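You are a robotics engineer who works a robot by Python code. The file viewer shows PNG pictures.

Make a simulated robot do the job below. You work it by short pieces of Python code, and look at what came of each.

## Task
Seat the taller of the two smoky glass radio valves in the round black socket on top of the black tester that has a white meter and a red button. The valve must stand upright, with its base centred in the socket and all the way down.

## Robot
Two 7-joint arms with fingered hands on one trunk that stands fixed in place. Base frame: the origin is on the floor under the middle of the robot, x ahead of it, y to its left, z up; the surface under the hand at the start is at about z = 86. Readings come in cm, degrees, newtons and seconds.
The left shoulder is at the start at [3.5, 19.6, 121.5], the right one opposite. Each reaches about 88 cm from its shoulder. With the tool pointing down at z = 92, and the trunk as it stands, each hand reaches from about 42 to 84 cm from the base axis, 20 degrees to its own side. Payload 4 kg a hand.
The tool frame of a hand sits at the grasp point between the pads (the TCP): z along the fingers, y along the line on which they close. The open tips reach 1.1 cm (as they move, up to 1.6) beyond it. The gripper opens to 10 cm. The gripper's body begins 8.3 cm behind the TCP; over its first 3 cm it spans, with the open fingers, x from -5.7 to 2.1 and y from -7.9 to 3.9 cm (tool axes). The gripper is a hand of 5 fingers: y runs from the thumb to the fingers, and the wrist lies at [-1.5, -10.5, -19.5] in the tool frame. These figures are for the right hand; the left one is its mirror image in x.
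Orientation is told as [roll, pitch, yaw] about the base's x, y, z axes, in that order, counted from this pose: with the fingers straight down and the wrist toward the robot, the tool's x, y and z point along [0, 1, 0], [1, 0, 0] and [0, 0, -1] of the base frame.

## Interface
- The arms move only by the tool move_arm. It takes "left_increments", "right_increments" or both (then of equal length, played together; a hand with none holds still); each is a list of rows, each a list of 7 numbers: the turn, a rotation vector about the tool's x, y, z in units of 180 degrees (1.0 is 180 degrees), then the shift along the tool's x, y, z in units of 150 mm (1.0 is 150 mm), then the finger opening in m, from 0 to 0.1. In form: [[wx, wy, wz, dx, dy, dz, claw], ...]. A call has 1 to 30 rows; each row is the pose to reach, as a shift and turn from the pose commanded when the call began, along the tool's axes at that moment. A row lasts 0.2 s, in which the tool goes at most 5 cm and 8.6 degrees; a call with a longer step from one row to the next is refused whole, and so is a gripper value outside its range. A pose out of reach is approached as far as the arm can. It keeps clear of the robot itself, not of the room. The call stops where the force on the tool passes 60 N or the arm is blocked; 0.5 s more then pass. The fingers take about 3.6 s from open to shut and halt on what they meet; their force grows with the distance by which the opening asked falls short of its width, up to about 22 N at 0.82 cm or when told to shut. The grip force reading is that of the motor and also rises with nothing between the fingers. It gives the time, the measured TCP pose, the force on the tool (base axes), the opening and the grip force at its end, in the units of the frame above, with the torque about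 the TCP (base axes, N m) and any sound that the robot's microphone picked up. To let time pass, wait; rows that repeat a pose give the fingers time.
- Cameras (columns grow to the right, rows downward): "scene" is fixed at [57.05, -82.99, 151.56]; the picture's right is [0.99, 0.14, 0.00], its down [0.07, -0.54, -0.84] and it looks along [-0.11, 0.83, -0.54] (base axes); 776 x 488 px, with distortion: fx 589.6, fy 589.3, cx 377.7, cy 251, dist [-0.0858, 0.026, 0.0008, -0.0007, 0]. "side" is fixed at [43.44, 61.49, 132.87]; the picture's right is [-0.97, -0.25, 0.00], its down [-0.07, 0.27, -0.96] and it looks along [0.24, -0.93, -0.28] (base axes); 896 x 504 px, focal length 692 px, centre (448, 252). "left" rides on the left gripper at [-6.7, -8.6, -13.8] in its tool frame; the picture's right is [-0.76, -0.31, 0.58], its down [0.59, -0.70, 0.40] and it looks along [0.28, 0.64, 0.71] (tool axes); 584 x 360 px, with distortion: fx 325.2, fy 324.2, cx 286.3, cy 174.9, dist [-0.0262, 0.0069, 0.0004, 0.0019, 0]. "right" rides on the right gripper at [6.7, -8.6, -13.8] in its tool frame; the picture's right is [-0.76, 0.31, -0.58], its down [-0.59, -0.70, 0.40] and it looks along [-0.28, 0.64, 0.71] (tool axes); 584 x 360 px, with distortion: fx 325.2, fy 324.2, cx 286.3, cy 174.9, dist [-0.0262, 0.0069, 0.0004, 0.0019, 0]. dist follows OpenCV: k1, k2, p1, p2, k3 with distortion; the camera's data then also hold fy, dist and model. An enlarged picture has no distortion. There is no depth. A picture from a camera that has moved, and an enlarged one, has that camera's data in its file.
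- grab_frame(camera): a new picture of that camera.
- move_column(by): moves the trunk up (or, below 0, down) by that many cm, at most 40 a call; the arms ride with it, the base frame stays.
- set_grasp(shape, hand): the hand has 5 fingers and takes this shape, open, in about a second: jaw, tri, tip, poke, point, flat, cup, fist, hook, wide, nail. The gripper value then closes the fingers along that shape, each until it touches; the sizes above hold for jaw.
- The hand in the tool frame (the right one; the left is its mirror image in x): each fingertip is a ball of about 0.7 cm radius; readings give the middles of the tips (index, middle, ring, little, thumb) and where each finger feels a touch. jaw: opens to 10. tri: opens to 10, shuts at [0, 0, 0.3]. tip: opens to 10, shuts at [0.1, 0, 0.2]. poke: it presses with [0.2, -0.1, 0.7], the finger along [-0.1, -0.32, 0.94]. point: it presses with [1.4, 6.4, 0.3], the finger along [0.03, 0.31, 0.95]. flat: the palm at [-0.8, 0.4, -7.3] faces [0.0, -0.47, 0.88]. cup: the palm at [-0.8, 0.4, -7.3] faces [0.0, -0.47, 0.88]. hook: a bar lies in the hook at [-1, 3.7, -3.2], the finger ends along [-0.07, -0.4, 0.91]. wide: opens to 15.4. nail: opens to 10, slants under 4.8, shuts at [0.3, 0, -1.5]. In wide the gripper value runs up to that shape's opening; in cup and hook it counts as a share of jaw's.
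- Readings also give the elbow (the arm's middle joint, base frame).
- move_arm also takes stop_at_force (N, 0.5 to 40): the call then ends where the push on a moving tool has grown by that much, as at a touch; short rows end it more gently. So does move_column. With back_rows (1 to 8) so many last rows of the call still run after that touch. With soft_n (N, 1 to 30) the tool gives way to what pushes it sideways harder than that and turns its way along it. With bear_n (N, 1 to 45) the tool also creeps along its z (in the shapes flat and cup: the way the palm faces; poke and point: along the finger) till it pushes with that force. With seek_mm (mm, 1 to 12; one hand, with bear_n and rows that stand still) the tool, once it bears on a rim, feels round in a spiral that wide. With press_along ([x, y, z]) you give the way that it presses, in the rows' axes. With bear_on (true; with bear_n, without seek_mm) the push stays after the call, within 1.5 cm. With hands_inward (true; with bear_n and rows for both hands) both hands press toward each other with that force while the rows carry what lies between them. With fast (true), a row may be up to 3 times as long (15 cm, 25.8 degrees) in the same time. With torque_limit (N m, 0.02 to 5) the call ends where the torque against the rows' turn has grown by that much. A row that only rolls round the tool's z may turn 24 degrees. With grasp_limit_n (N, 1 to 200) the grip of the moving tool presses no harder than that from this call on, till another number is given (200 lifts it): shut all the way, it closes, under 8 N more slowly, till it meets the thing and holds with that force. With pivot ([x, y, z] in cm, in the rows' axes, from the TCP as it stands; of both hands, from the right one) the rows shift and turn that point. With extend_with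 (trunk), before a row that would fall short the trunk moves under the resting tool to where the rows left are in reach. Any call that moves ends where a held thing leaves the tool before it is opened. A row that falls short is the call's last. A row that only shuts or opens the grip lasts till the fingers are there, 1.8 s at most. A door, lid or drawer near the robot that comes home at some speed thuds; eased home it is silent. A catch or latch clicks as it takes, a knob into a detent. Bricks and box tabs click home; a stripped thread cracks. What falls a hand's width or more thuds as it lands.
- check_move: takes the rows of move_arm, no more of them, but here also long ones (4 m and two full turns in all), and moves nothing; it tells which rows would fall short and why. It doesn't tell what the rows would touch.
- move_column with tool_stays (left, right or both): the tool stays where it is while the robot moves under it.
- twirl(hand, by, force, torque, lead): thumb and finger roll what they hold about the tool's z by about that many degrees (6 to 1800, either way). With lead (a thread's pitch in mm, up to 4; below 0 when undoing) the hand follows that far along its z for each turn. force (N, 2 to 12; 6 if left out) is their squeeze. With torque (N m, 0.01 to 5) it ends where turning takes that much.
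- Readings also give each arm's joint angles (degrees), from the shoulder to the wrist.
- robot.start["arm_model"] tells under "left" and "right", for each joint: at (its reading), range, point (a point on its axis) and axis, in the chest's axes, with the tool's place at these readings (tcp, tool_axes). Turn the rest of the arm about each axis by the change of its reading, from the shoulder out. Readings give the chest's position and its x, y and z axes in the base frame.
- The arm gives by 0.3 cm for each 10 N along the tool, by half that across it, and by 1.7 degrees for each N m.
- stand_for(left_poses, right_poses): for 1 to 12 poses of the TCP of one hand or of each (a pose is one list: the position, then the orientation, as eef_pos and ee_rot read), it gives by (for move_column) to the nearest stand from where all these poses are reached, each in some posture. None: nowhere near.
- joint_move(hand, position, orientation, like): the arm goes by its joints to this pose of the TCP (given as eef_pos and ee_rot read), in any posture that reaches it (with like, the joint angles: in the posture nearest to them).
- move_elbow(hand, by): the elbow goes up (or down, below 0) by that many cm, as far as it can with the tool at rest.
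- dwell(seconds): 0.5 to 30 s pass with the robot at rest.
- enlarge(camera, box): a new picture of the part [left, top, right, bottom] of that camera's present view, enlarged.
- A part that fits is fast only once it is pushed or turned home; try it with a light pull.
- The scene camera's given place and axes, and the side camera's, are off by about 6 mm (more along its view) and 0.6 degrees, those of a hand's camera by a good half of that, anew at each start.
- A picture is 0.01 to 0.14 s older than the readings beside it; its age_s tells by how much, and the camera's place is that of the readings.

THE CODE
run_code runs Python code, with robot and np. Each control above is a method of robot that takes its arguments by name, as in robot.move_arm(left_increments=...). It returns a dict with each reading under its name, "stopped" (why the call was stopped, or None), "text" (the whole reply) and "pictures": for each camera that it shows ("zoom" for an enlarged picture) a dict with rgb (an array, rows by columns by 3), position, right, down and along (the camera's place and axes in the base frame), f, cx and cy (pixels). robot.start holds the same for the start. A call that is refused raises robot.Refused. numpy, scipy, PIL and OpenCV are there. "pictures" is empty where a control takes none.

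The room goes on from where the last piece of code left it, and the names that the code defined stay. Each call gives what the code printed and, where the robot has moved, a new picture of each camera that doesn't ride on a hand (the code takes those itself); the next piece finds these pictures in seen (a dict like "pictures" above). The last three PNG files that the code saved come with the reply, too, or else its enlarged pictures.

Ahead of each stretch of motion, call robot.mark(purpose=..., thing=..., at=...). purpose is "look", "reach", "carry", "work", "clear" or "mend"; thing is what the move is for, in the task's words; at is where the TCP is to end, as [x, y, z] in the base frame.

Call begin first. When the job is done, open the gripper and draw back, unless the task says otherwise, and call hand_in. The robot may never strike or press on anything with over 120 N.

Request:
begin()

```text
The code runs in /workdir/runs/start0.
t: 0.0
left_eef_pos: [59.21, 7.74, 124.12]
left_ee_rot: [-0.1, 0.0, 0.0]
left_ft_force: [-1.0, 0.1, 0.7]
left_moment: [-0.01, 0.01, 0.0]
left_finger_gap: 9.99
left_finger_force: 0.1
left_shape: jaw
left_fingertips: [[-0.59, 5.54, -0.01], [1.09, 5.61, 0.4], [2.78, 5.78, -0.03], [4.27, 5.31, -2.07], [0.06, -5.81, 0.31]]
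left_joint angles: [87.3, 17.0, -40.2, 89.3, 43.7, -115.2, 42.6]
left_elbow: [36.97, 27.98, 120.69]
right_eef_pos: [41.62, -29.8, 117.51]
right_ee_rot: [-0.1, 0.1, 0.0]
right_ft_force: [0.6, 0.5, 0.7]
right_moment: [0.0, 0.0, 0.01]
right_finger_gap: 9.98
right_finger_force: 0.1
right_shape: jaw
right_fingertips: [[0.65, 5.47, 0.0], [-1.05, 5.71, 0.44], [-2.8, 5.63, 0.02], [-4.28, 5.32, -2.03], [0.02, -5.77, 0.35]]
right_joint angles: [59.7, 66.6, -17.2, 129.5, 75.1, -106.8, 44.8]
right_elbow: [17.08, -50.91, 115.95]
trunk travel left (down, up): [-41.3, 33.4]
chest position: [1.58, -0.04, 121.51]
chest axes: [[0.9986, -0.0004, -0.0522], [0.0004, 1.0, 0.0001], [0.0522, -0.0001, 0.9986]]
at 0 s; pictures: scene, side
```

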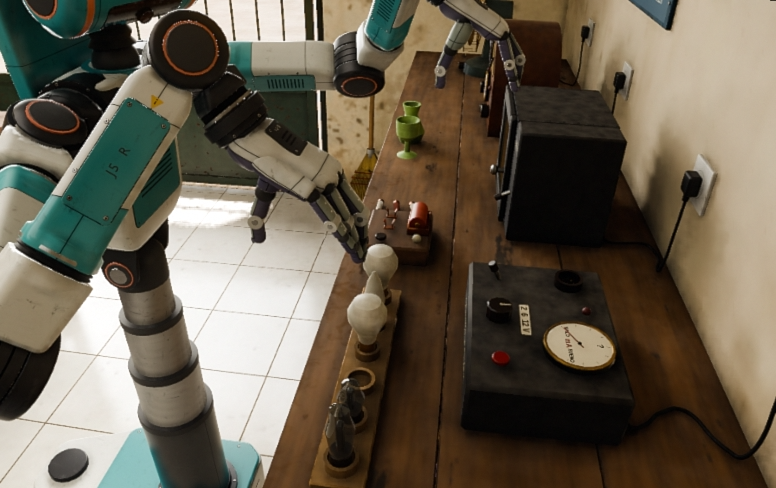

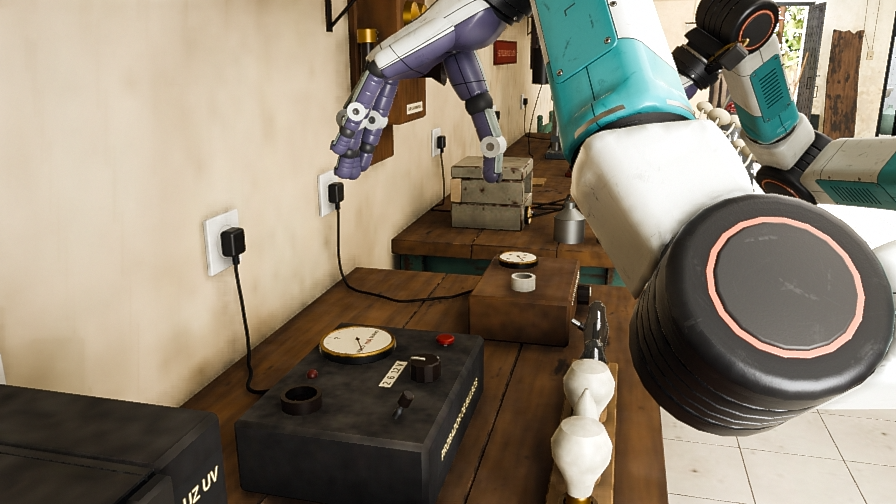

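```python
from PIL import Image
import cv2
print(robot.start.keys())
def save(p,name):
    Image.fromarray(np.array(p['rgb']).astype(np.uint8)).save(name)
r=robot.enlarge(camera='scene',box=[300,350,420,488]); zs1=r['pictures']['zoom']; save(zs1,'a.png')
print({k:v for k,v in zs1.items() if k!='rgb'}, zs1['rgb'].shape)
r=robot.enlarge(camera='side',box=[540,280,660,400]); zd1=r['pictures']['zoom']; save(zd1,'b.png')
print({k:v for k,v in zd1.items() if k!='rgb'}, zd1['rgb'].shape)
r=robot.grab_frame(camera='right'); hr0=r['pictures']['right']; save(hr0,'c.png')
print({k:v for k,v in hr0.items() if k!='rgb'})
```

```text
dict_keys(['stopped', 'text', 't', 'left_eef_pos', 'left_ee_rot', 'left_ft_force', 'left_moment', 'left_finger_gap', 'left_finger_force', 'left_shape', 'left_fingertips', 'left_joint angles', 'left_elbow', 'right_eef_pos', 'right_ee_rot', 'right_ft_force', 'right_moment', 'right_finger_gap', 'right_finger_force', 'right_shape', 'right_fingertips', 'right_joint angles', 'right_elbow', 'trunk travel left (down, up)', 'chest position', 'chest axes', 'pictures', 'arm_model'])
{'position': array([ 57.05, -82.99, 151.56]), 'right': array([0.9906, 0.1368, 0.    ]), 'down': array([ 0.0745, -0.5397, -0.8386]), 'along': array([-0.1147,  0.8307, -0.5448]), 'f': 2036.6, 'cx': 449.8, 'cy': -343.0, 'age_s': 0.106} (487, 776, 3)
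{'position': array([ 43.44,  61.49, 132.87]), 'right': array([-0.969, -0.247,  0.   ]), 'down': array([-0.0687,  0.2694, -0.9606]), 'along': array([ 0.2372, -0.9308, -0.278 ]), 'f': 2907.9, 'cx': -190.4, 'cy': -117.6, 'age_s': 0.066} (504, 896, 3)
{'position': array([ 33.16, -23.15, 131.26]), 'right': array([ 0.3051, -0.7581,  0.5764]), 'down': array([-0.7034, -0.5873, -0.4002]), 'along': array([ 0.642 , -0.2833, -0.7124]), 'f': 325.2, 'cx': 286.3, 'cy': 174.9, 'fy': 324.2, 'dist': array([-0.0262,  0.0069,  0.0004,  0.0019,  0.    ]), 'model': 'radial', 'age_s': 0.03}
at 0 s; pictures: a.png, b.png, c.png
```

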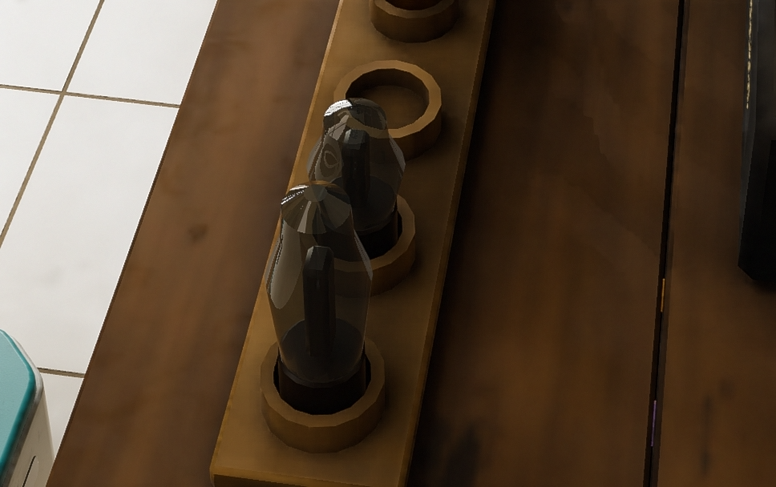

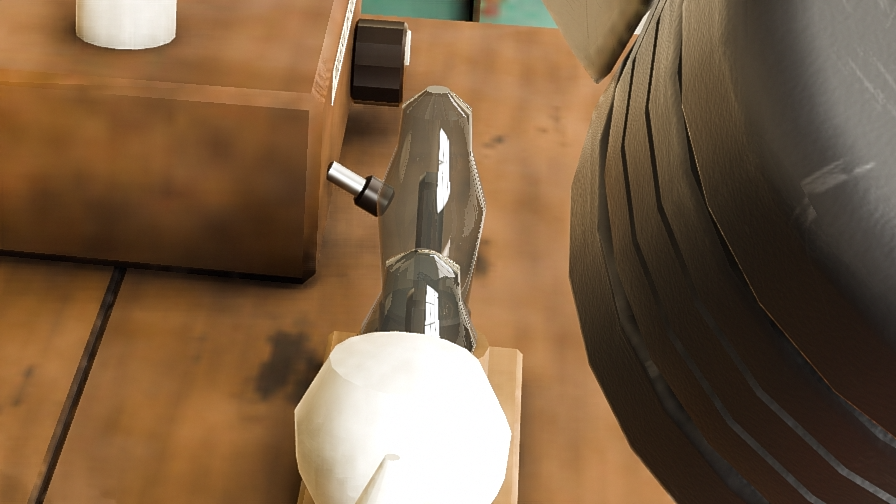

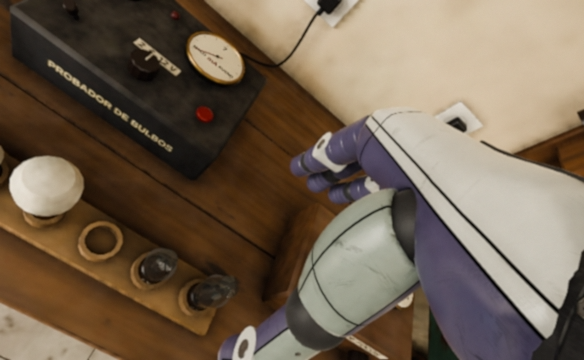

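```python
r=robot.enlarge(camera='right',box=[110,230,260,340]); zr1=r['pictures']['zoom']; save(zr1,'a.png')
print({k:v for k,v in zr1.items() if k!='rgb'}, zr1['rgb'].shape)
r=robot.grab_frame(camera='left'); hl0=r['pictures']['left']; save(hl0,'b.png')
print({k:v for k,v in hl0.items() if k!='rgb'})
r=robot.enlarge(camera='side',box=[255,370,345,430]); zd2=r['pictures']['zoom']; save(zd2,'c.png')
print({k:v for k,v in zd2.items() if k!='rgb'}, zd2['rgb'].shape)
print(robot.start['arm_model'])
```

```text
{'position': array([ 33.16, -23.15, 131.26]), 'right': array([ 0.3051, -0.7581,  0.5764]), 'down': array([-0.7034, -0.5873, -0.4002]), 'along': array([ 0.642 , -0.2833, -0.7124]), 'f': 1038.3, 'cx': 620.0, 'cy': -176.8, 'age_s': 0.03} (359, 584, 3)
{'position': array([ 50.5 ,   1.03, 137.7 ]), 'right': array([-0.3072, -0.7578, -0.5756]), 'down': array([-0.7028,  0.5885, -0.3997]), 'along': array([ 0.6416,  0.2818, -0.7134]), 'f': 325.2, 'cx': 286.3, 'cy': 174.9, 'fy': 324.2, 'dist': array([-0.0262,  0.0069,  0.0004,  0.0019,  0.    ]), 'model': 'radial', 'age_s': 0.031}
{'position': array([ 43.44,  61.49, 132.87]), 'right': array([-0.969, -0.247,  0.   ]), 'down': array([-0.0687,  0.2694, -0.9606]), 'along': array([ 0.2372, -0.9308, -0.278 ]), 'f': 5815.9, 'cx': 1691.2, 'cy': -991.2, 'age_s': 0.066} (504, 896, 3)
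{'left': {'at': [87.25, 16.98, -40.18, 89.26, 43.72, -115.17, 42.64], 'range': [[-66.0, 170.0], [-23.0, 147.0], [-147.0, 147.0], [2.0, 144.0], [-164.0, 164.0], [-115.0, 115.0], [-172.0, 172.0]], 'point': [[1.95, 12.53, 0.03], [1.95, 19.63, 0.03], [11.78, 22.64, -0.44], [35.42, 27.78, 0.76], [40.72, 22.47, 8.23], [45.82, 9.26, 24.47], [49.35, 9.26, 20.25]], 'axis': [[0.0, -1.0, 0.0001], [0.0476, 0.0001, 0.9989], [-0.9553, -0.292, 0.0455], [0.1922, -0.7308, -0.655], [-0.2368, 0.6131, -0.7537], [-0.5193, -0.7355, -0.4352], [-0.6425, 0.0002, 0.7663]], 'slides': [False, False, False, False, False, False, False], 'tcp': [57.33, 7.76, 5.54], 'tool_axes': [[0.0002, 1.0, -0.0001], [0.9987, -0.0002, 0.0519], [0.0519, -0.0001, -0.9987]]}, 'right': {'at': [59.7, 66.56, -17.23, 129.5, 75.1, -106.84, 44.79], 'range': [[-66.0, 170.0], [-23.0, 147.0], [-147.0, 147.0], [2.0, 144.0], [-164.0, 164.0], [-115.0, 115.0], [-172.0, 172.0]], 'point': [[1.95, -12.51, 0.03], [1.95, -19.61, 0.03], [5.48, -29.05, -2.03], [15.92, -50.74, -4.76], [21.5, -45.82, 2.77], [28.7, -31.29, 16.95], [32.23, -31.29, 12.74]], 'axis': [[0.0, -1.0, 0.0001], [-0.5042, -0.0001, -0.8636], [0.3435, -0.9175, -0.2005], [-0.6074, -0.3799, 0.6977], [0.3343, 0.6745, 0.6582], [0.5402, -0.7094, 0.4527], [0.6424, 0.0001, -0.7664]], 'slides': [False, False, False, False, False, False, False], 'tcp': [40.21, -29.79, -1.97], 'tool_axes': [[-0.0003, 1.0, -0.0001], [0.9987, 0.0003, 0.0518], [0.0518, -0.0001, -0.9987]]}}
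at 0 s; pictures: a.png, b.png, c.png
```

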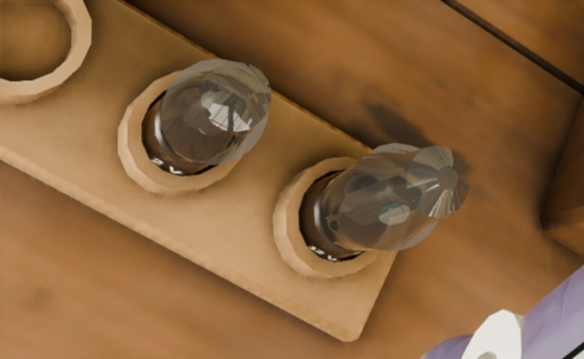

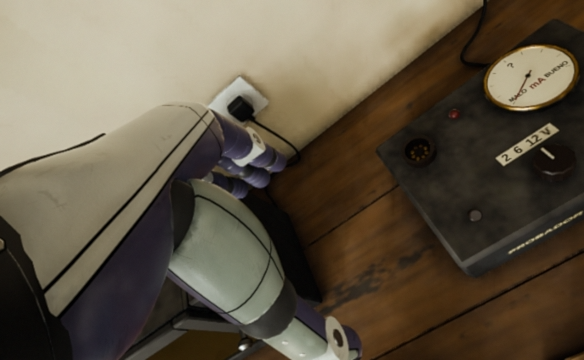

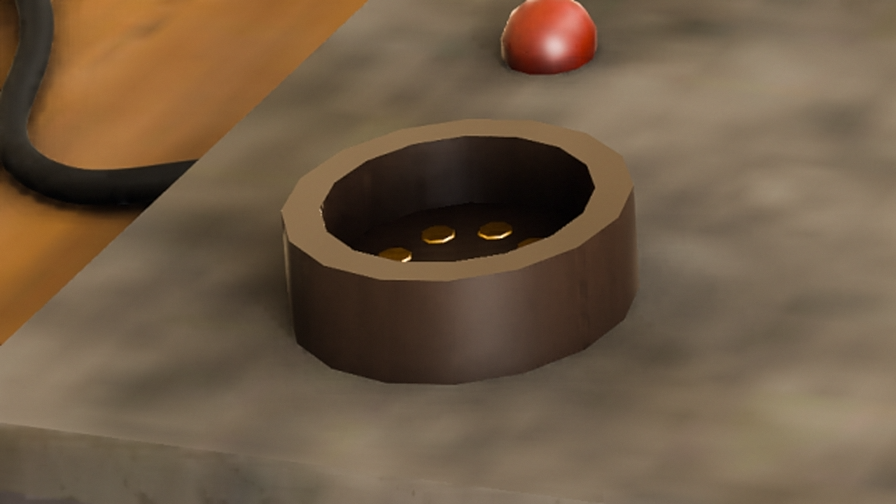

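```python
r=robot.enlarge(camera='left',box=[375,122,472,182]); zl2=r['pictures']['zoom']; save(zl2,'a.png')
print({k:v for k,v in zl2.items() if k!='rgb'}, zl2['rgb'].shape)
r=robot.enlarge(camera='scene',box=[520,250,617,311]); zs2=r['pictures']['zoom']; save(zs2,'b.png')
print({k:v for k,v in zs2.items() if k!='rgb'}, zs2['rgb'].shape)
r=robot.enlarge(camera='right',box=[160,263,257,323]); zr2=r['pictures']['zoom']; save(zr2,'c.png')
print({k:v for k,v in zr2.items() if k!='rgb'}, zr2['rgb'].shape)
```

```text
{'position': array([ 50.5 ,   1.03, 137.7 ]), 'right': array([-0.3072, -0.7578, -0.5756]), 'down': array([-0.7028,  0.5885, -0.3997]), 'along': array([ 0.6416,  0.2818, -0.7134]), 'f': 1930.3, 'cx': -525.3, 'cy': 317.3, 'age_s': 0.031} (359, 584, 3)
{'position': array([ 57.05, -82.99, 151.56]), 'right': array([0.9906, 0.1368, 0.    ]), 'down': array([ 0.0745, -0.5397, -0.8386]), 'along': array([-0.1147,  0.8307, -0.5448]), 'f': 4576.1, 'cx': -1110.8, 'cy': 11.8, 'age_s': 0.106} (487, 776, 3)
{'position': array([ 33.16, -23.15, 131.26]), 'right': array([ 0.3051, -0.7581,  0.5764]), 'down': array([-0.7034, -0.5873, -0.4002]), 'along': array([ 0.642 , -0.2833, -0.7124]), 'f': 1900.8, 'cx': 751.2, 'cy': -517.5, 'age_s': 0.03} (359, 584, 3)
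at 0 s; pictures: a.png, b.png, c.png
```

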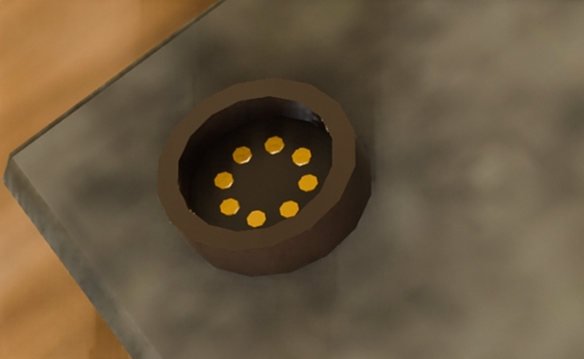

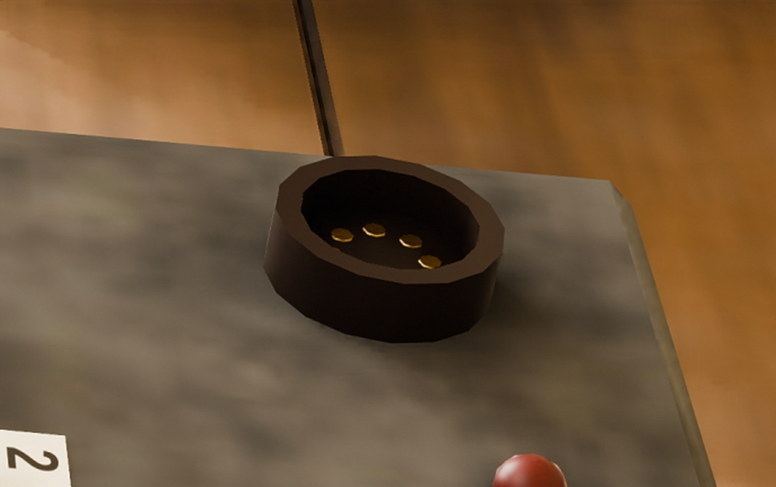

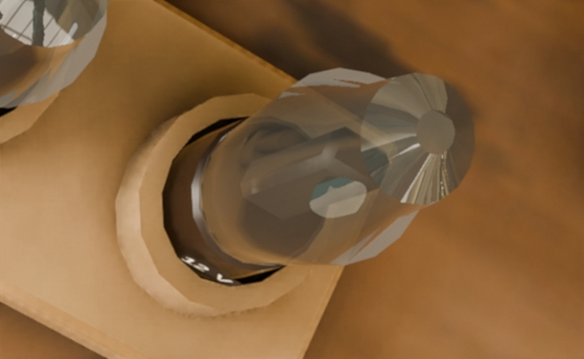

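```python
def ray(p,u,v):
    if 'dist' in p and p['dist'] is not None:
        K=np.array([[p['f'],0,p['cx']],[0,p.get('fy',p['f']),p['cy']],[0,0,1]])
        x,y=cv2.undistortPoints(np.array([[[u,v]]],float),K,np.array(p['dist']))[0,0]
    else:
        x,y=(u-p['cx'])/p['f'],(v-p['cy'])/p['f']
    d=np.array(p['along'])+x*np.array(p['right'])+y*np.array(p['down'])
    return np.array(p['position'],float),d/np.linalg.norm(d)
def proj(p,X):
    X=np.atleast_2d(X)-np.array(p['position'])
    c=np.stack([X@np.array(p['right']),X@np.array(p['down']),X@np.array(p['along'])],1)
    if 'dist' in p and p['dist'] is not None:
        K=np.array([[p['f'],0,p['cx']],[0,p.get('fy',p['f']),p['cy']],[0,0,1]])
        return cv2.projectPoints(c,np.zeros(3),np.zeros(3),K,np.array(p['dist']))[0][:,0]
    return np.stack([p['cx']+p['f']*c[:,0]/c[:,2],p['cy']+p['f']*c[:,1]/c[:,2]],1)
def tri(obs):
    A=np.zeros((3,3));b=np.zeros(3);rs=[ray(*o) for o in obs]
    for o,d in rs:
        M=np.eye(3)-np.outer(d,d);A+=M;b+=M@o
    X=np.linalg.solve(A,b)
    return X.round(2),[round(float(np.linalg.norm(np.cross(X-o,d))),2) for o,d in rs]
def onz(p,u,v,z):
    o,d=ray(p,u,v);return o+d*(z-o[2])/d[2]
print('socket rim',tri([(zl2,257,163),(zs2,390,219),(zd2,458,199)]))
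print('tall top',tri([(zs1,314,190),(zd1,437,90),(zr2,435,131)]))
print('tall ring',tri([(zs1,322,376),(zr2,226,205)]))
print('short top',tri([(zs1,355,105),(zd1,423,252),(zr1,238,95)]))
print('empty ring',tri([(zs1,388,98),(hr0,101,240)]))
print('red lamp',tri([(zs2,530,482),(zd2,549,38),(hl0,454,114)]))
S=robot.start['pictures']
print('red button',tri([(S['scene'],500,356),(S['side'],445,338),(hr0,205,113)]))
```

```text
socket rim (array([76.88, -2.31, 96.1 ]), [0.27, 0.46, 0.21])
tall top (array([ 45.69, -35.57,  98.08]), [0.17, 0.11, 0.23])
tall ring (array([ 45.54, -35.55,  88.27]), [0.2, 0.2])
short top (array([ 45.65, -28.53,  94.97]), [0.3, 0.1, 0.36])
empty ring (array([ 45.67, -21.71,  88.63]), [0.29, 0.29])
red lamp (array([78.88, -9.22, 94.91]), [0.42, 0.23, 0.22])
red button (array([ 65.25, -22.14,  95.81]), [0.31, 0.08, 0.24])
at 0 s; pictures: none, as the robot has not moved
```

```python
r=robot.enlarge(camera='scene',box=[280,398,409,480]); zs3=r['pictures']['zoom']
def up(p,name,k=2,g=1.0,box=None):
    a=np.array(p['rgb']).astype(float)/255
    a=(a**g*255).astype(np.uint8)
    if box: a=a[box[1]:box[3],box[0]:box[2]]
    Image.fromarray(cv2.resize(a,None,fx=k,fy=k,interpolation=cv2.INTER_CUBIC)).save(name)
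up(zs3,'a.png',2,0.6)
print({k:v for k,v in zs3.items() if k!='rgb'})
r=robot.enlarge(camera='side',box=[525,292,674,376]); zd3=r['pictures']['zoom']; up(zd3,'b.png',1.5)
print({k:v for k,v in zd3.items() if k!='rgb'})
# socket size
for p,pts,pin in [(zl2,[(158,181),(357,140),(272,78),(239,249)],[(178,170),(333,146),(268,96),(243,231)]),(zs2,[(276,204),(505,232),(375,155),(407,283)],[(301,205),(479,229),(378,169),(403,269)]),(zd2,[(281,211),(634,183),(470,119),(440,281)],[(321,208),(595,186),(468,136),(445,262)])]:
    a=[onz(p,*q,96.1) for q in pts]; b=[onz(p,*q,96.1) for q in pin]
    print(np.linalg.norm(a[0]-a[1]),np.linalg.norm(a[2]-a[3]),np.linalg.norm(b[0]-b[1]),np.linalg.norm(b[2]-b[3]),np.mean(a,0))
```

```text
{'position': array([ 57.05, -82.99, 151.56]), 'right': array([0.9906, 0.1368, 0.    ]), 'down': array([ 0.0745, -0.5397, -0.8386]), 'along': array([-0.1147,  0.8307, -0.5448]), 'f': 3400.5, 'cx': 582.0, 'cy': -852.6, 'age_s': 0.106}
{'position': array([ 43.44,  61.49, 132.87]), 'right': array([-0.969, -0.247,  0.   ]), 'down': array([-0.0687,  0.2694, -0.9606]), 'along': array([ 0.2372, -0.9308, -0.278 ]), 'f': 4154.2, 'cx': -461.0, 'cy': -240.0, 'age_s': 0.066}
4.520969870921814 4.512931073417501 3.5194557676116345 3.562919428881019 [76.62901094 -2.25023716 96.1       ]
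4.598858957179701 4.607983961626446 3.5727081274202526 3.5993771833123684 [77.38584688 -1.9473475  96.1       ]
4.613229777770649 4.578468213849083 3.5806077086181194 3.5628186111092104 [76.68308217 -2.33727968 96.1       ]
at 0 s; pictures: a.png, b.png
```

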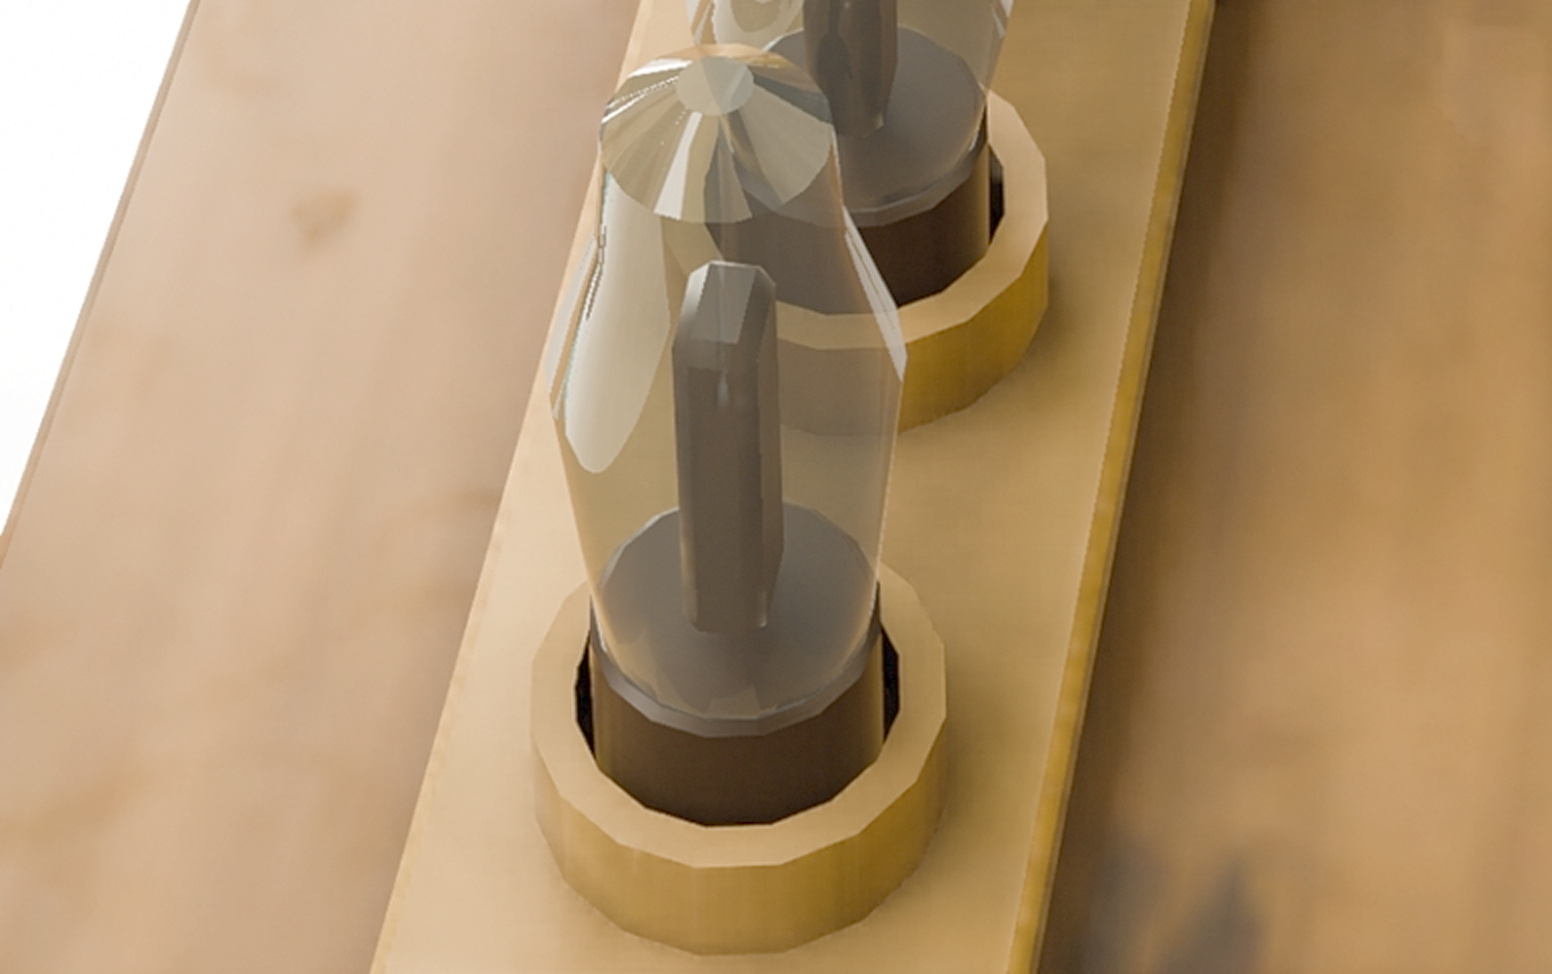

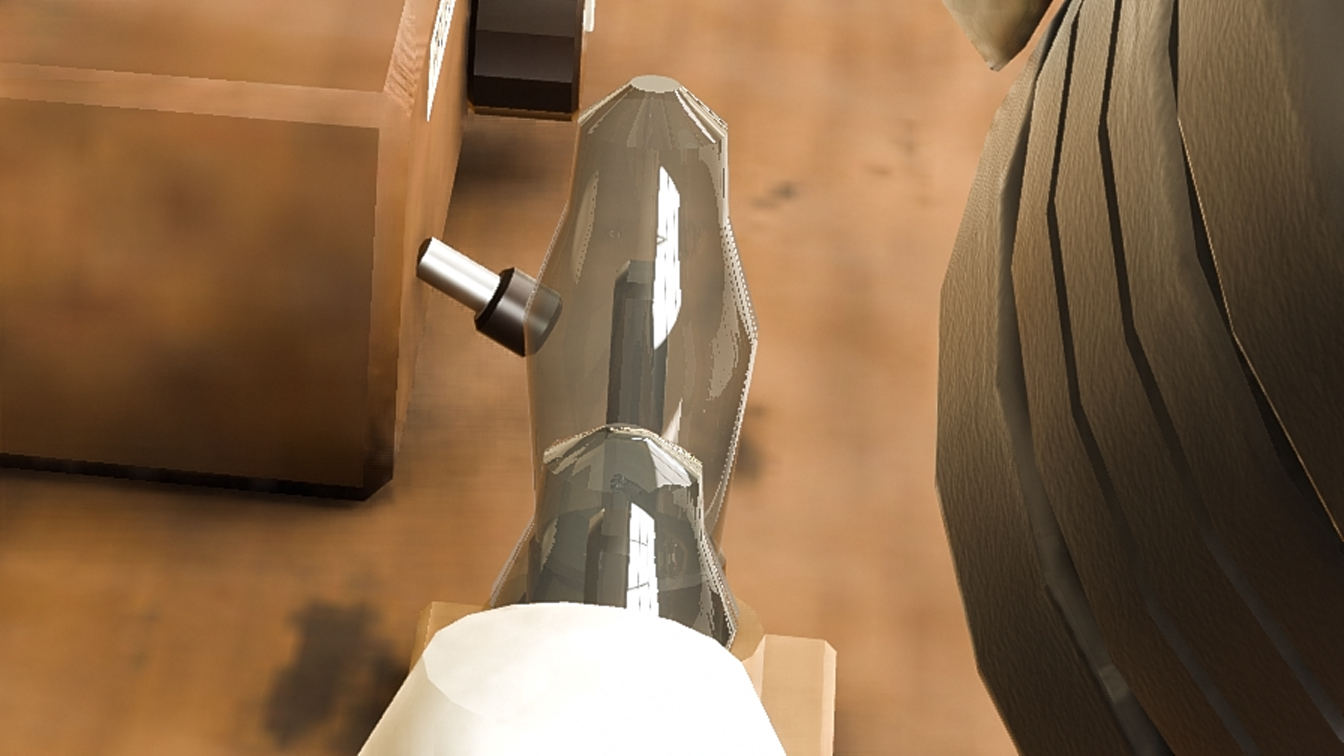

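```python
def prof(p,l,r_,ax):
    # silhouette pair -> height and diameter
    out=[]
    for q in (l,r_):
        o,d=ray(p,*q)
        t=((np.array(ax)-o[:2])@d[:2])/(d[:2]@d[:2])
        out.append(o+t*d)
    return np.mean(out,0).round(2),round(np.linalg.norm(out[0][:2]-out[1][:2]),2)
ax=(45.65,-35.57)
for n,l,r_ in [('top',(631,83),(680,84)),('dome',(579,121),(727,127)),('neck',(568,208),(729,216)),('bulge',(525,322),(758,334)),('low',(535,500),(728,510))]:
    print(n,prof(zd3,np.array(l)/1.5,np.array(r_)/1.5,ax))
for n,l,r_ in [('top',(678,86),(754,85)),('dome',(599,135),(834,130)),('bulge',(546,385),(908,365)),('basetop',(589,620),(882,612)),('ringtop',(531,700),(946,695)),('ringin',(575,700),(900,695)),('ringbot',(538,795),(945,785))]:
    print(n,prof(zs3,np.array(l)/2,np.array(r_)/2,ax))
print(robot.stand_for(right_poses=[[45.6,-35.6,94,0,0,0],[76.8,-2.3,101,0,0,0],[76.8,-2.3,108,0,0,0]]))
print(robot.stand_for(right_poses=[[45.6,-35.6,94,0,0,0],[76.8,-2.3,101,0,0,20],[76.8,-2.3,108,0,0,20]]))
```

```text
top (array([ 45.74, -35.57,  98.03]), np.float64(0.77))
dome (array([ 45.74, -35.55,  97.34]), np.float64(2.34))
neck (array([ 45.72, -35.55,  95.82]), np.float64(2.56))
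bulge (array([ 45.72, -35.53,  93.81]), np.float64(3.72))
low (array([ 45.7 , -35.54,  90.67]), np.float64(3.11))
top (array([ 45.85, -35.53,  98.09]), np.float64(0.78))
dome (array([ 45.84, -35.56,  97.42]), np.float64(2.42))
bulge (array([ 45.83, -35.6 ,  93.75]), np.float64(3.83))
basetop (array([ 45.78, -35.59,  89.81]), np.float64(3.19))
ringtop (array([ 45.79, -35.65,  88.51]), np.float64(4.56))
ringin (array([ 45.76, -35.61,  88.45]), np.float64(3.57))
ringbot (array([ 45.77, -35.65,  86.91]), np.float64(4.52))
{'stopped': None, 'text': 'by: None', 'by': None, 'pictures': {}}
{'stopped': None, 'text': 'by: None', 'by': None, 'pictures': {}}
at 0 s; pictures: scene, side
```

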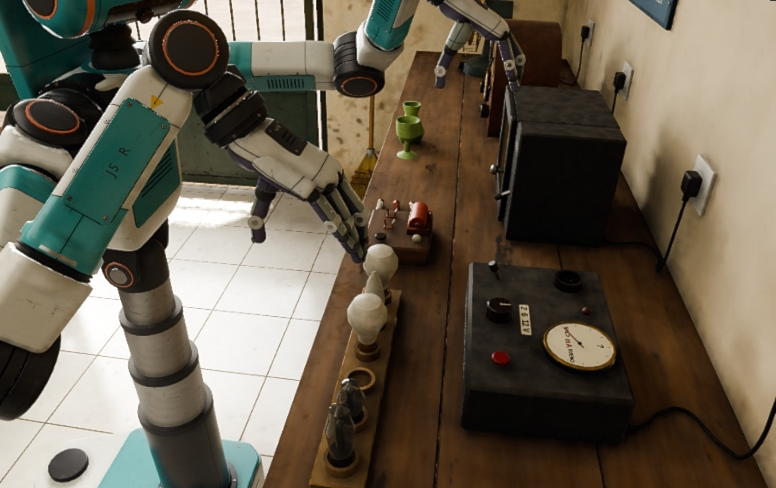

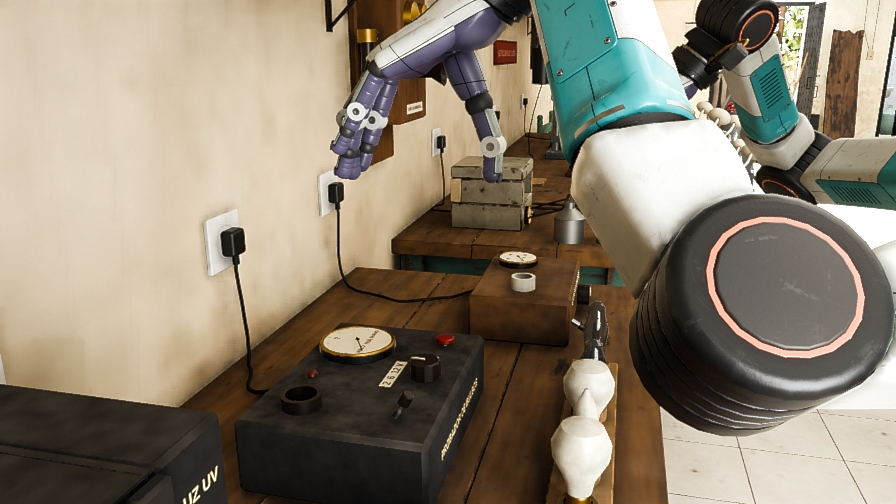

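```python
for pose in [[45.6,-35.6,94,0,0,0],[45.6,-35.6,94,0,0,-20],[45.6,-35.6,104,0,0,0],[76.8,-2.3,101,0,0,0],[76.8,-2.3,101,0,0,20],[76.8,-2.3,105,0,0,20],[76.8,-2.3,108,0,0,20],[76.8,-2.3,101,0,0,40],[76.8,-2.3,101,0,-15,20],[76.8,-2.3,106,0,-15,20]]:
    print(pose,robot.stand_for(right_poses=[pose])['text'])
```

```text
[45.6, -35.6, 94, 0, 0, 0] by: 0.0
[45.6, -35.6, 94, 0, 0, -20] by: 0.0
[45.6, -35.6, 104, 0, 0, 0] by: 0.0
[76.8, -2.3, 101, 0, 0, 0] by: None
[76.8, -2.3, 101, 0, 0, 20] by: None
[76.8, -2.3, 105, 0, 0, 20] by: None
[76.8, -2.3, 108, 0, 0, 20] by: None
[76.8, -2.3, 101, 0, 0, 40] by: None
[76.8, -2.3, 101, 0, -15, 20] by: -20.0
[76.8, -2.3, 106, 0, -15, 20] by: -10.0
at 0 s; pictures: scene, side
```

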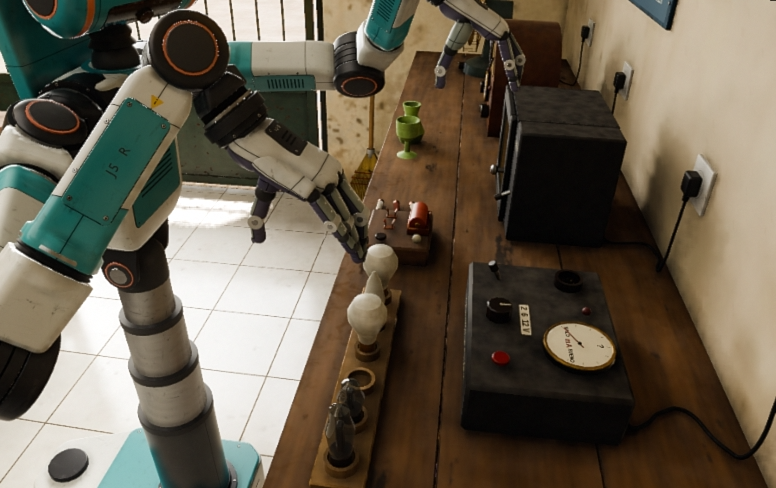

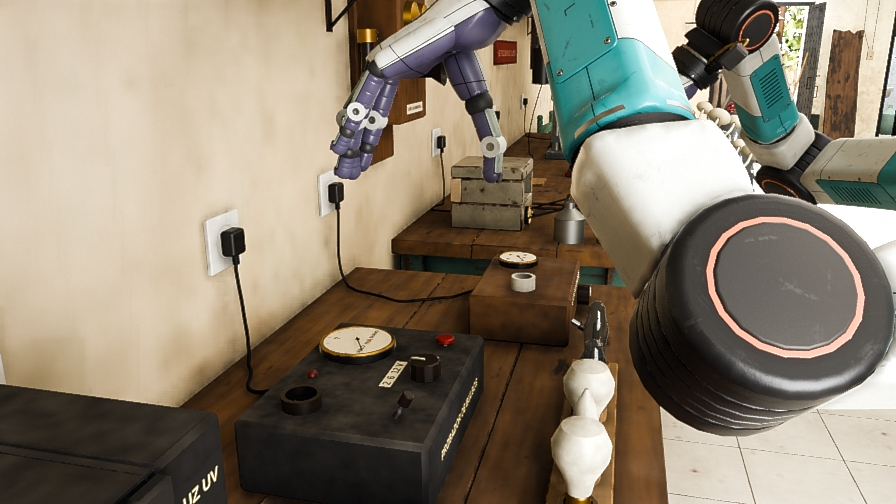

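```python
from scipy.spatial.transform import Rotation as Rot, Slerp
R0=np.array([[0,1,0],[1,0,0],[0,0,-1]],float).T
def Rrpy(rpy): return Rot.from_euler('xyz',rpy,degrees=True).as_matrix()@R0
def rpyR(R): return Rot.from_matrix(R@R0.T).as_euler('xyz',degrees=True)
def row(p0,Ra,p1,Rb,claw):
    w=Rot.from_matrix(Ra.T@Rb).as_rotvec()/np.pi
    d=Ra.T@(np.array(p1,float)-np.array(p0,float))/15
    return [*map(float,w),*map(float,d),float(claw)]
cp=np.array(robot.start['right_eef_pos'],float); cR=Rrpy(robot.start['right_ee_rot'])
for pose in [[76.8,-2.3,101.7,0,0,0],[76.8,-2.3,101.7,0,0,20],[76.8,-2.3,101.7,0,-15,20],[76.8,-2.3,101.7,0,-30,20],[76.8,-2.3,101.7,-30,0,50],[76.8,-2.3,101.7,-45,0,60],[76.8,-2.3,101.7,-60,0,60]]:
    r=robot.check_move(right_increments=[row(cp,cR,pose[:3],Rrpy(pose[3:]),0.1)])
    print(pose,Rrpy(pose[3:])[:,2].round(2),r['text'])
```

```text
[76.8, -2.3, 101.7, 0, 0, 0] [ 0.  0. -1.] every row is in reach
right fingertips at the last pose, as now bent (base frame): [[82.4, -1.7, 101.8], [82.6, -3.4, 101.4], [82.6, -5.1, 101.8], [82.2, -6.6, 103.9], [71.1, -2.3, 101.5]]
[76.8, -2.3, 101.7, 0, 0, 20] [ 0.  0. -1.] every row is in reach
right fingertips at the last pose, as now bent (base frame): [[81.8, 0.2, 101.8], [82.6, -1.3, 101.4], [83.2, -2.9, 101.8], [83.3, -4.5, 103.9], [71.4, -4.2, 101.5]]
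[76.8, -2.3, 101.7, 0, -15, 20] [ 0.24  0.09 -0.97] every row is in reach
right fingertips at the last pose, as now bent (base frame): [[81.6, 0.1, 103.2], [82.5, -1.4, 102.9], [83.0, -3.0, 103.3], [82.6, -4.7, 105.2], [71.7, -4.1, 100.0]]
[76.8, -2.3, 101.7, 0, -30, 20] [ 0.47  0.17 -0.87] every row is in reach
right fingertips at the last pose, as now bent (base frame): [[81.1, -0.1, 104.5], [82.1, -1.5, 104.3], [82.4, -3.2, 104.6], [81.6, -5.1, 106.2], [72.3, -3.9, 98.6]]
[76.8, -2.3, 101.7, -30, 0, 50] [ 0.38 -0.32 -0.87] every row is in reach
right fingertips at the last pose, as now bent (base frame): [[80.0, 2.3, 101.5], [81.4, 1.4, 102.0], [82.4, 0.5, 103.2], [82.3, 0.1, 105.8], [73.2, -6.8, 101.5]]
[76.8, -2.3, 101.7, -45, 0, 60] [ 0.61 -0.35 -0.71] every row is in reach
right fingertips at the last pose, as now bent (base frame): [[79.2, 2.7, 101.4], [80.6, 2.1, 102.3], [81.4, 1.7, 103.8], [80.8, 1.5, 106.3], [74.1, -7.4, 101.6]]
[76.8, -2.3, 101.7, -60, 0, 60] [ 0.75 -0.43 -0.5 ] every row is in reach
right fingertips at the last pose, as now bent (base frame): [[79.3, 2.7, 101.3], [80.5, 2.2, 102.5], [80.9, 2.0, 104.2], [79.8, 2.2, 106.6], [74.2, -7.4, 101.6]]
at 0 s; pictures: scene, side
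```

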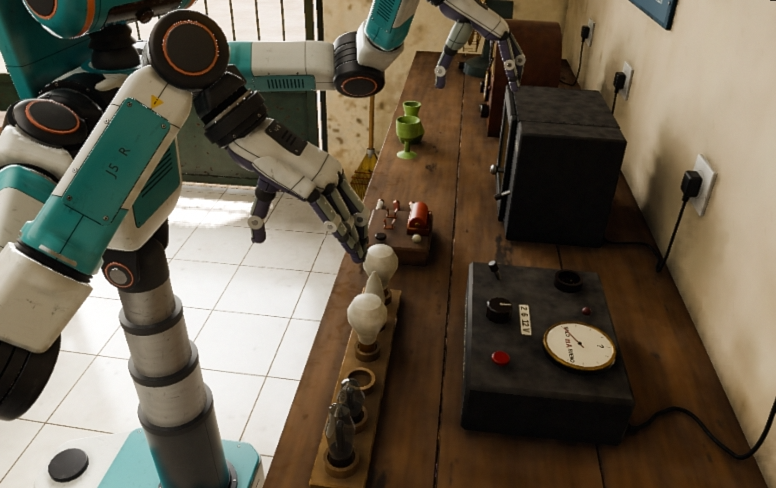

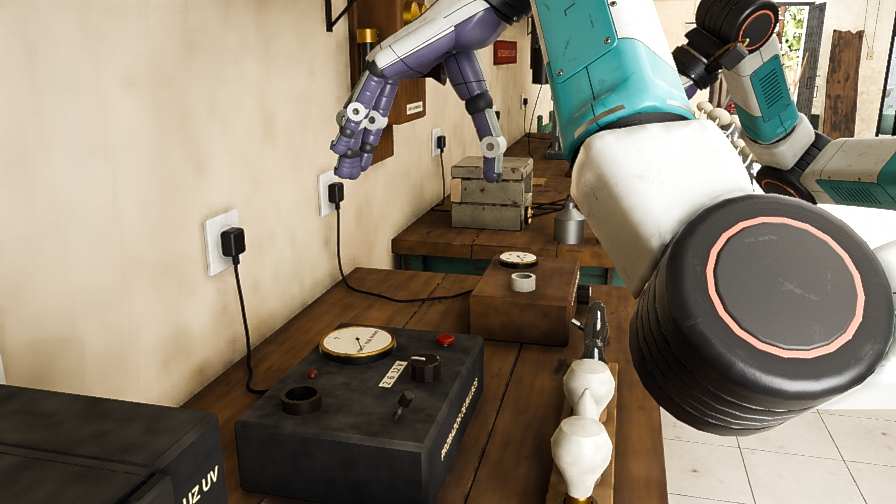

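```python
for pose in [[77.8,-2.3,101,0,0,15],[78.8,-2.3,101,0,0,15],[80,-2.3,101,0,0,15],[82,-2.3,101,0,0,15],[76.8,-2.3,105,0,0,15],[76.8,-2.3,109,0,0,15],[76.8,-2.3,109,0,0,0],[76.8,-2.3,109,15,0,0],[79,-2.3,101,15,0,0]]:
    r=robot.check_move(right_increments=[row(cp,cR,[60,-20,106],Rrpy(pose[3:]),0.1),row(cp,cR,pose[:3],Rrpy(pose[3:]),0.1)])
    print(pose,r['text'].split('right fingertips')[0])
m=robot.start['arm_model']['right']; P=np.array(m['point'])
print(np.linalg.norm(P[3]-P[1]),np.linalg.norm(P[5]-P[3]))
r=robot.enlarge(camera='scene',box=[180,50,420,280]); save(r['pictures']['zoom'],'a.png'); zs4=r['pictures']['zoom']
r=robot.enlarge(camera='side',box=[300,0,620,200]); save(r['pictures']['zoom'],'b.png'); zd4=r['pictures']['zoom']
```

```text
[77.8, -2.3, 101, 0, 0, 15] every row is in reach

[78.8, -2.3, 101, 0, 0, 15] right hand would fall short: row 2 (row 2: the arm is stretched; short by 0.7 cm and 0.0 degrees; the last pose is in reach with the trunk moved by -5.0 cm; with extend_with the robot looks for a place from which the rows are in reach)

[80, -2.3, 101, 0, 0, 15] right hand would fall short: row 2 (row 2: the arm is stretched; short by 2.1 cm and 0.0 degrees; no clear posture reaches the last pose from here; it does with the tool turned by [8.0, -29.0, 0.0] degrees about the base axes; with extend_with the robot looks for a place from which the rows are in reach)

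[82, -2.3, 101, 0, 0, 15] right hand would fall short: row 2 (row 2: the arm is stretched; short by 4.3 cm and 0.0 degrees; no clear posture reaches the last pose from here; with extend_with the robot looks for a place from which the rows are in reach)

[76.8, -2.3, 105, 0, 0, 15] every row is in reach

[76.8, -2.3, 109, 0, 0, 15] every row is in reach

[76.8, -2.3, 109, 0, 0, 0] every row is in reach

[76.8, -2.3, 109, 15, 0, 0] every row is in reach

[79, -2.3, 101, 15, 0, 0] every row is in reach

34.45550609118955 31.82695398557644
at 0 s; pictures: scene, side, a.png, b.png
```

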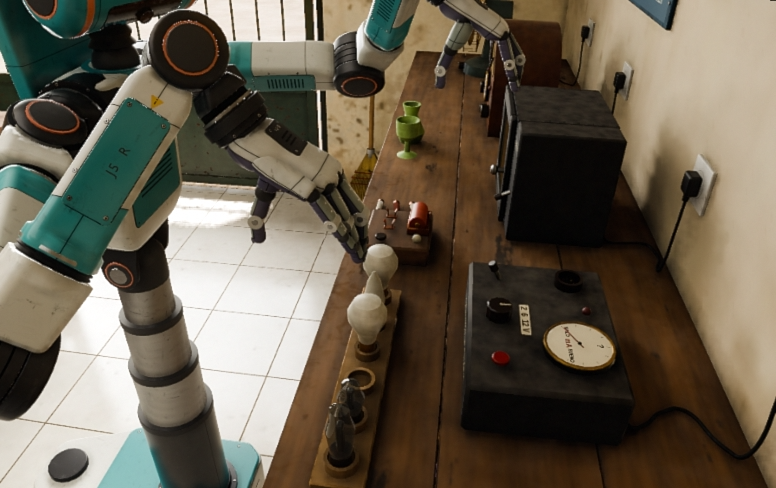

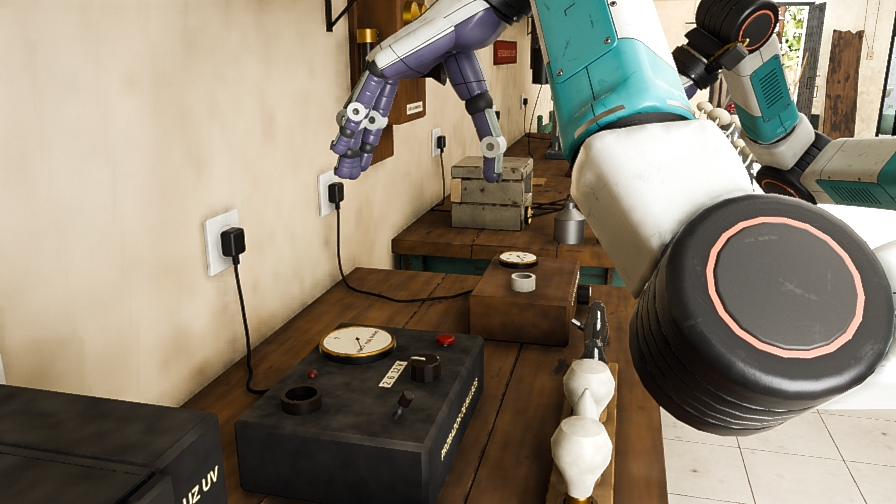

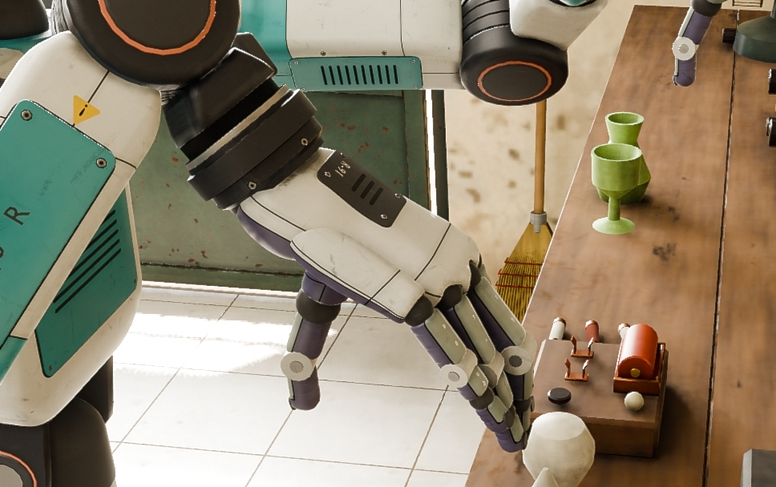

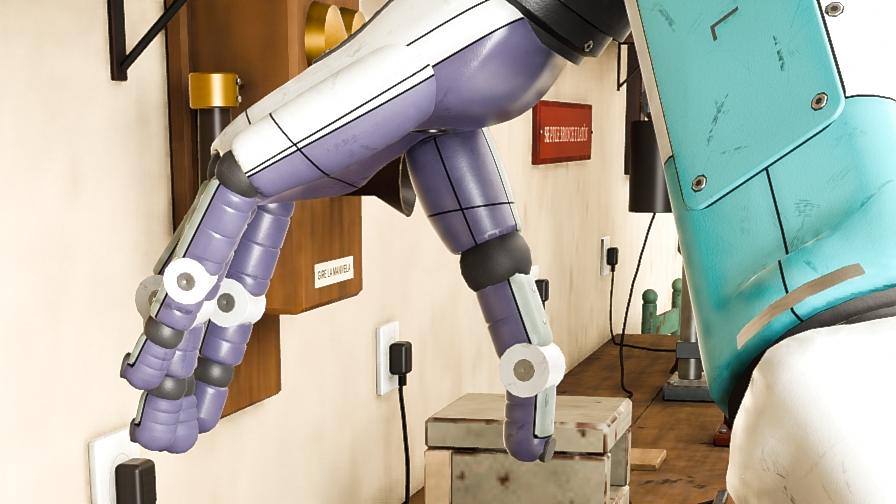

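```python
robot.mark(purpose='reach',thing='the taller smoky glass radio valve',at=[45.7,-35.6,93.6])
r=robot.set_grasp(shape='tri',hand='right'); print(r['text']); last=r
r=robot.enlarge(camera='scene',box=[180,100,420,280]); save(r['pictures']['zoom'],'a.png')
r=robot.grab_frame(camera='right'); hr1=r['pictures']['right']; up(hr1,'b.png',2)
```

```text
t: 0.9
left_eef_pos: [59.21, 7.73, 124.13]
left_ee_rot: [-0.1, 0.0, 0.0]
left_ft_force: [-0.5, 0.1, 0.1]
left_moment: [-0.01, 0.01, -0.01]
left_finger_gap: 9.99
left_finger_force: 0.0
left_shape: jaw
left_fingertips: [[-0.59, 5.54, -0.01], [1.09, 5.61, 0.4], [2.78, 5.78, -0.03], [4.27, 5.31, -2.07], [0.06, -5.81, 0.31]]
left_joint angles: [87.3, 17.0, -40.2, 89.3, 43.7, -115.2, 42.6]
left_elbow: [37.18, 27.71, 120.46]
right_eef_pos: [41.61, -29.81, 117.52]
right_ee_rot: [-0.1, 0.1, 0.0]
right_ft_force: [-0.2, 0.7, -0.7]
right_moment: [-0.01, 0.02, 0.0]
right_finger_gap: 9.98
right_finger_force: 0.0
right_shape: tri
right_fingertips: [[0.85, 5.45, 0.01], [-0.99, 5.77, 0.4], [-2.38, -1.6, -3.5], [-3.51, -1.39, -4.11], [0.02, -5.77, 0.35]]
right_joint angles: [59.7, 66.6, -17.2, 129.5, 75.1, -106.8, 44.8]
right_elbow: [17.08, -50.91, 115.95]
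trunk travel left (down, up): [-41.3, 33.4]
chest position: [1.58, -0.04, 121.51]
chest axes: [[0.9986, -0.0004, -0.0521], [0.0004, 1.0, 0.0001], [0.0521, -0.0001, 0.9986]]
at 1 s; pictures: scene, side, a.png, b.png
```

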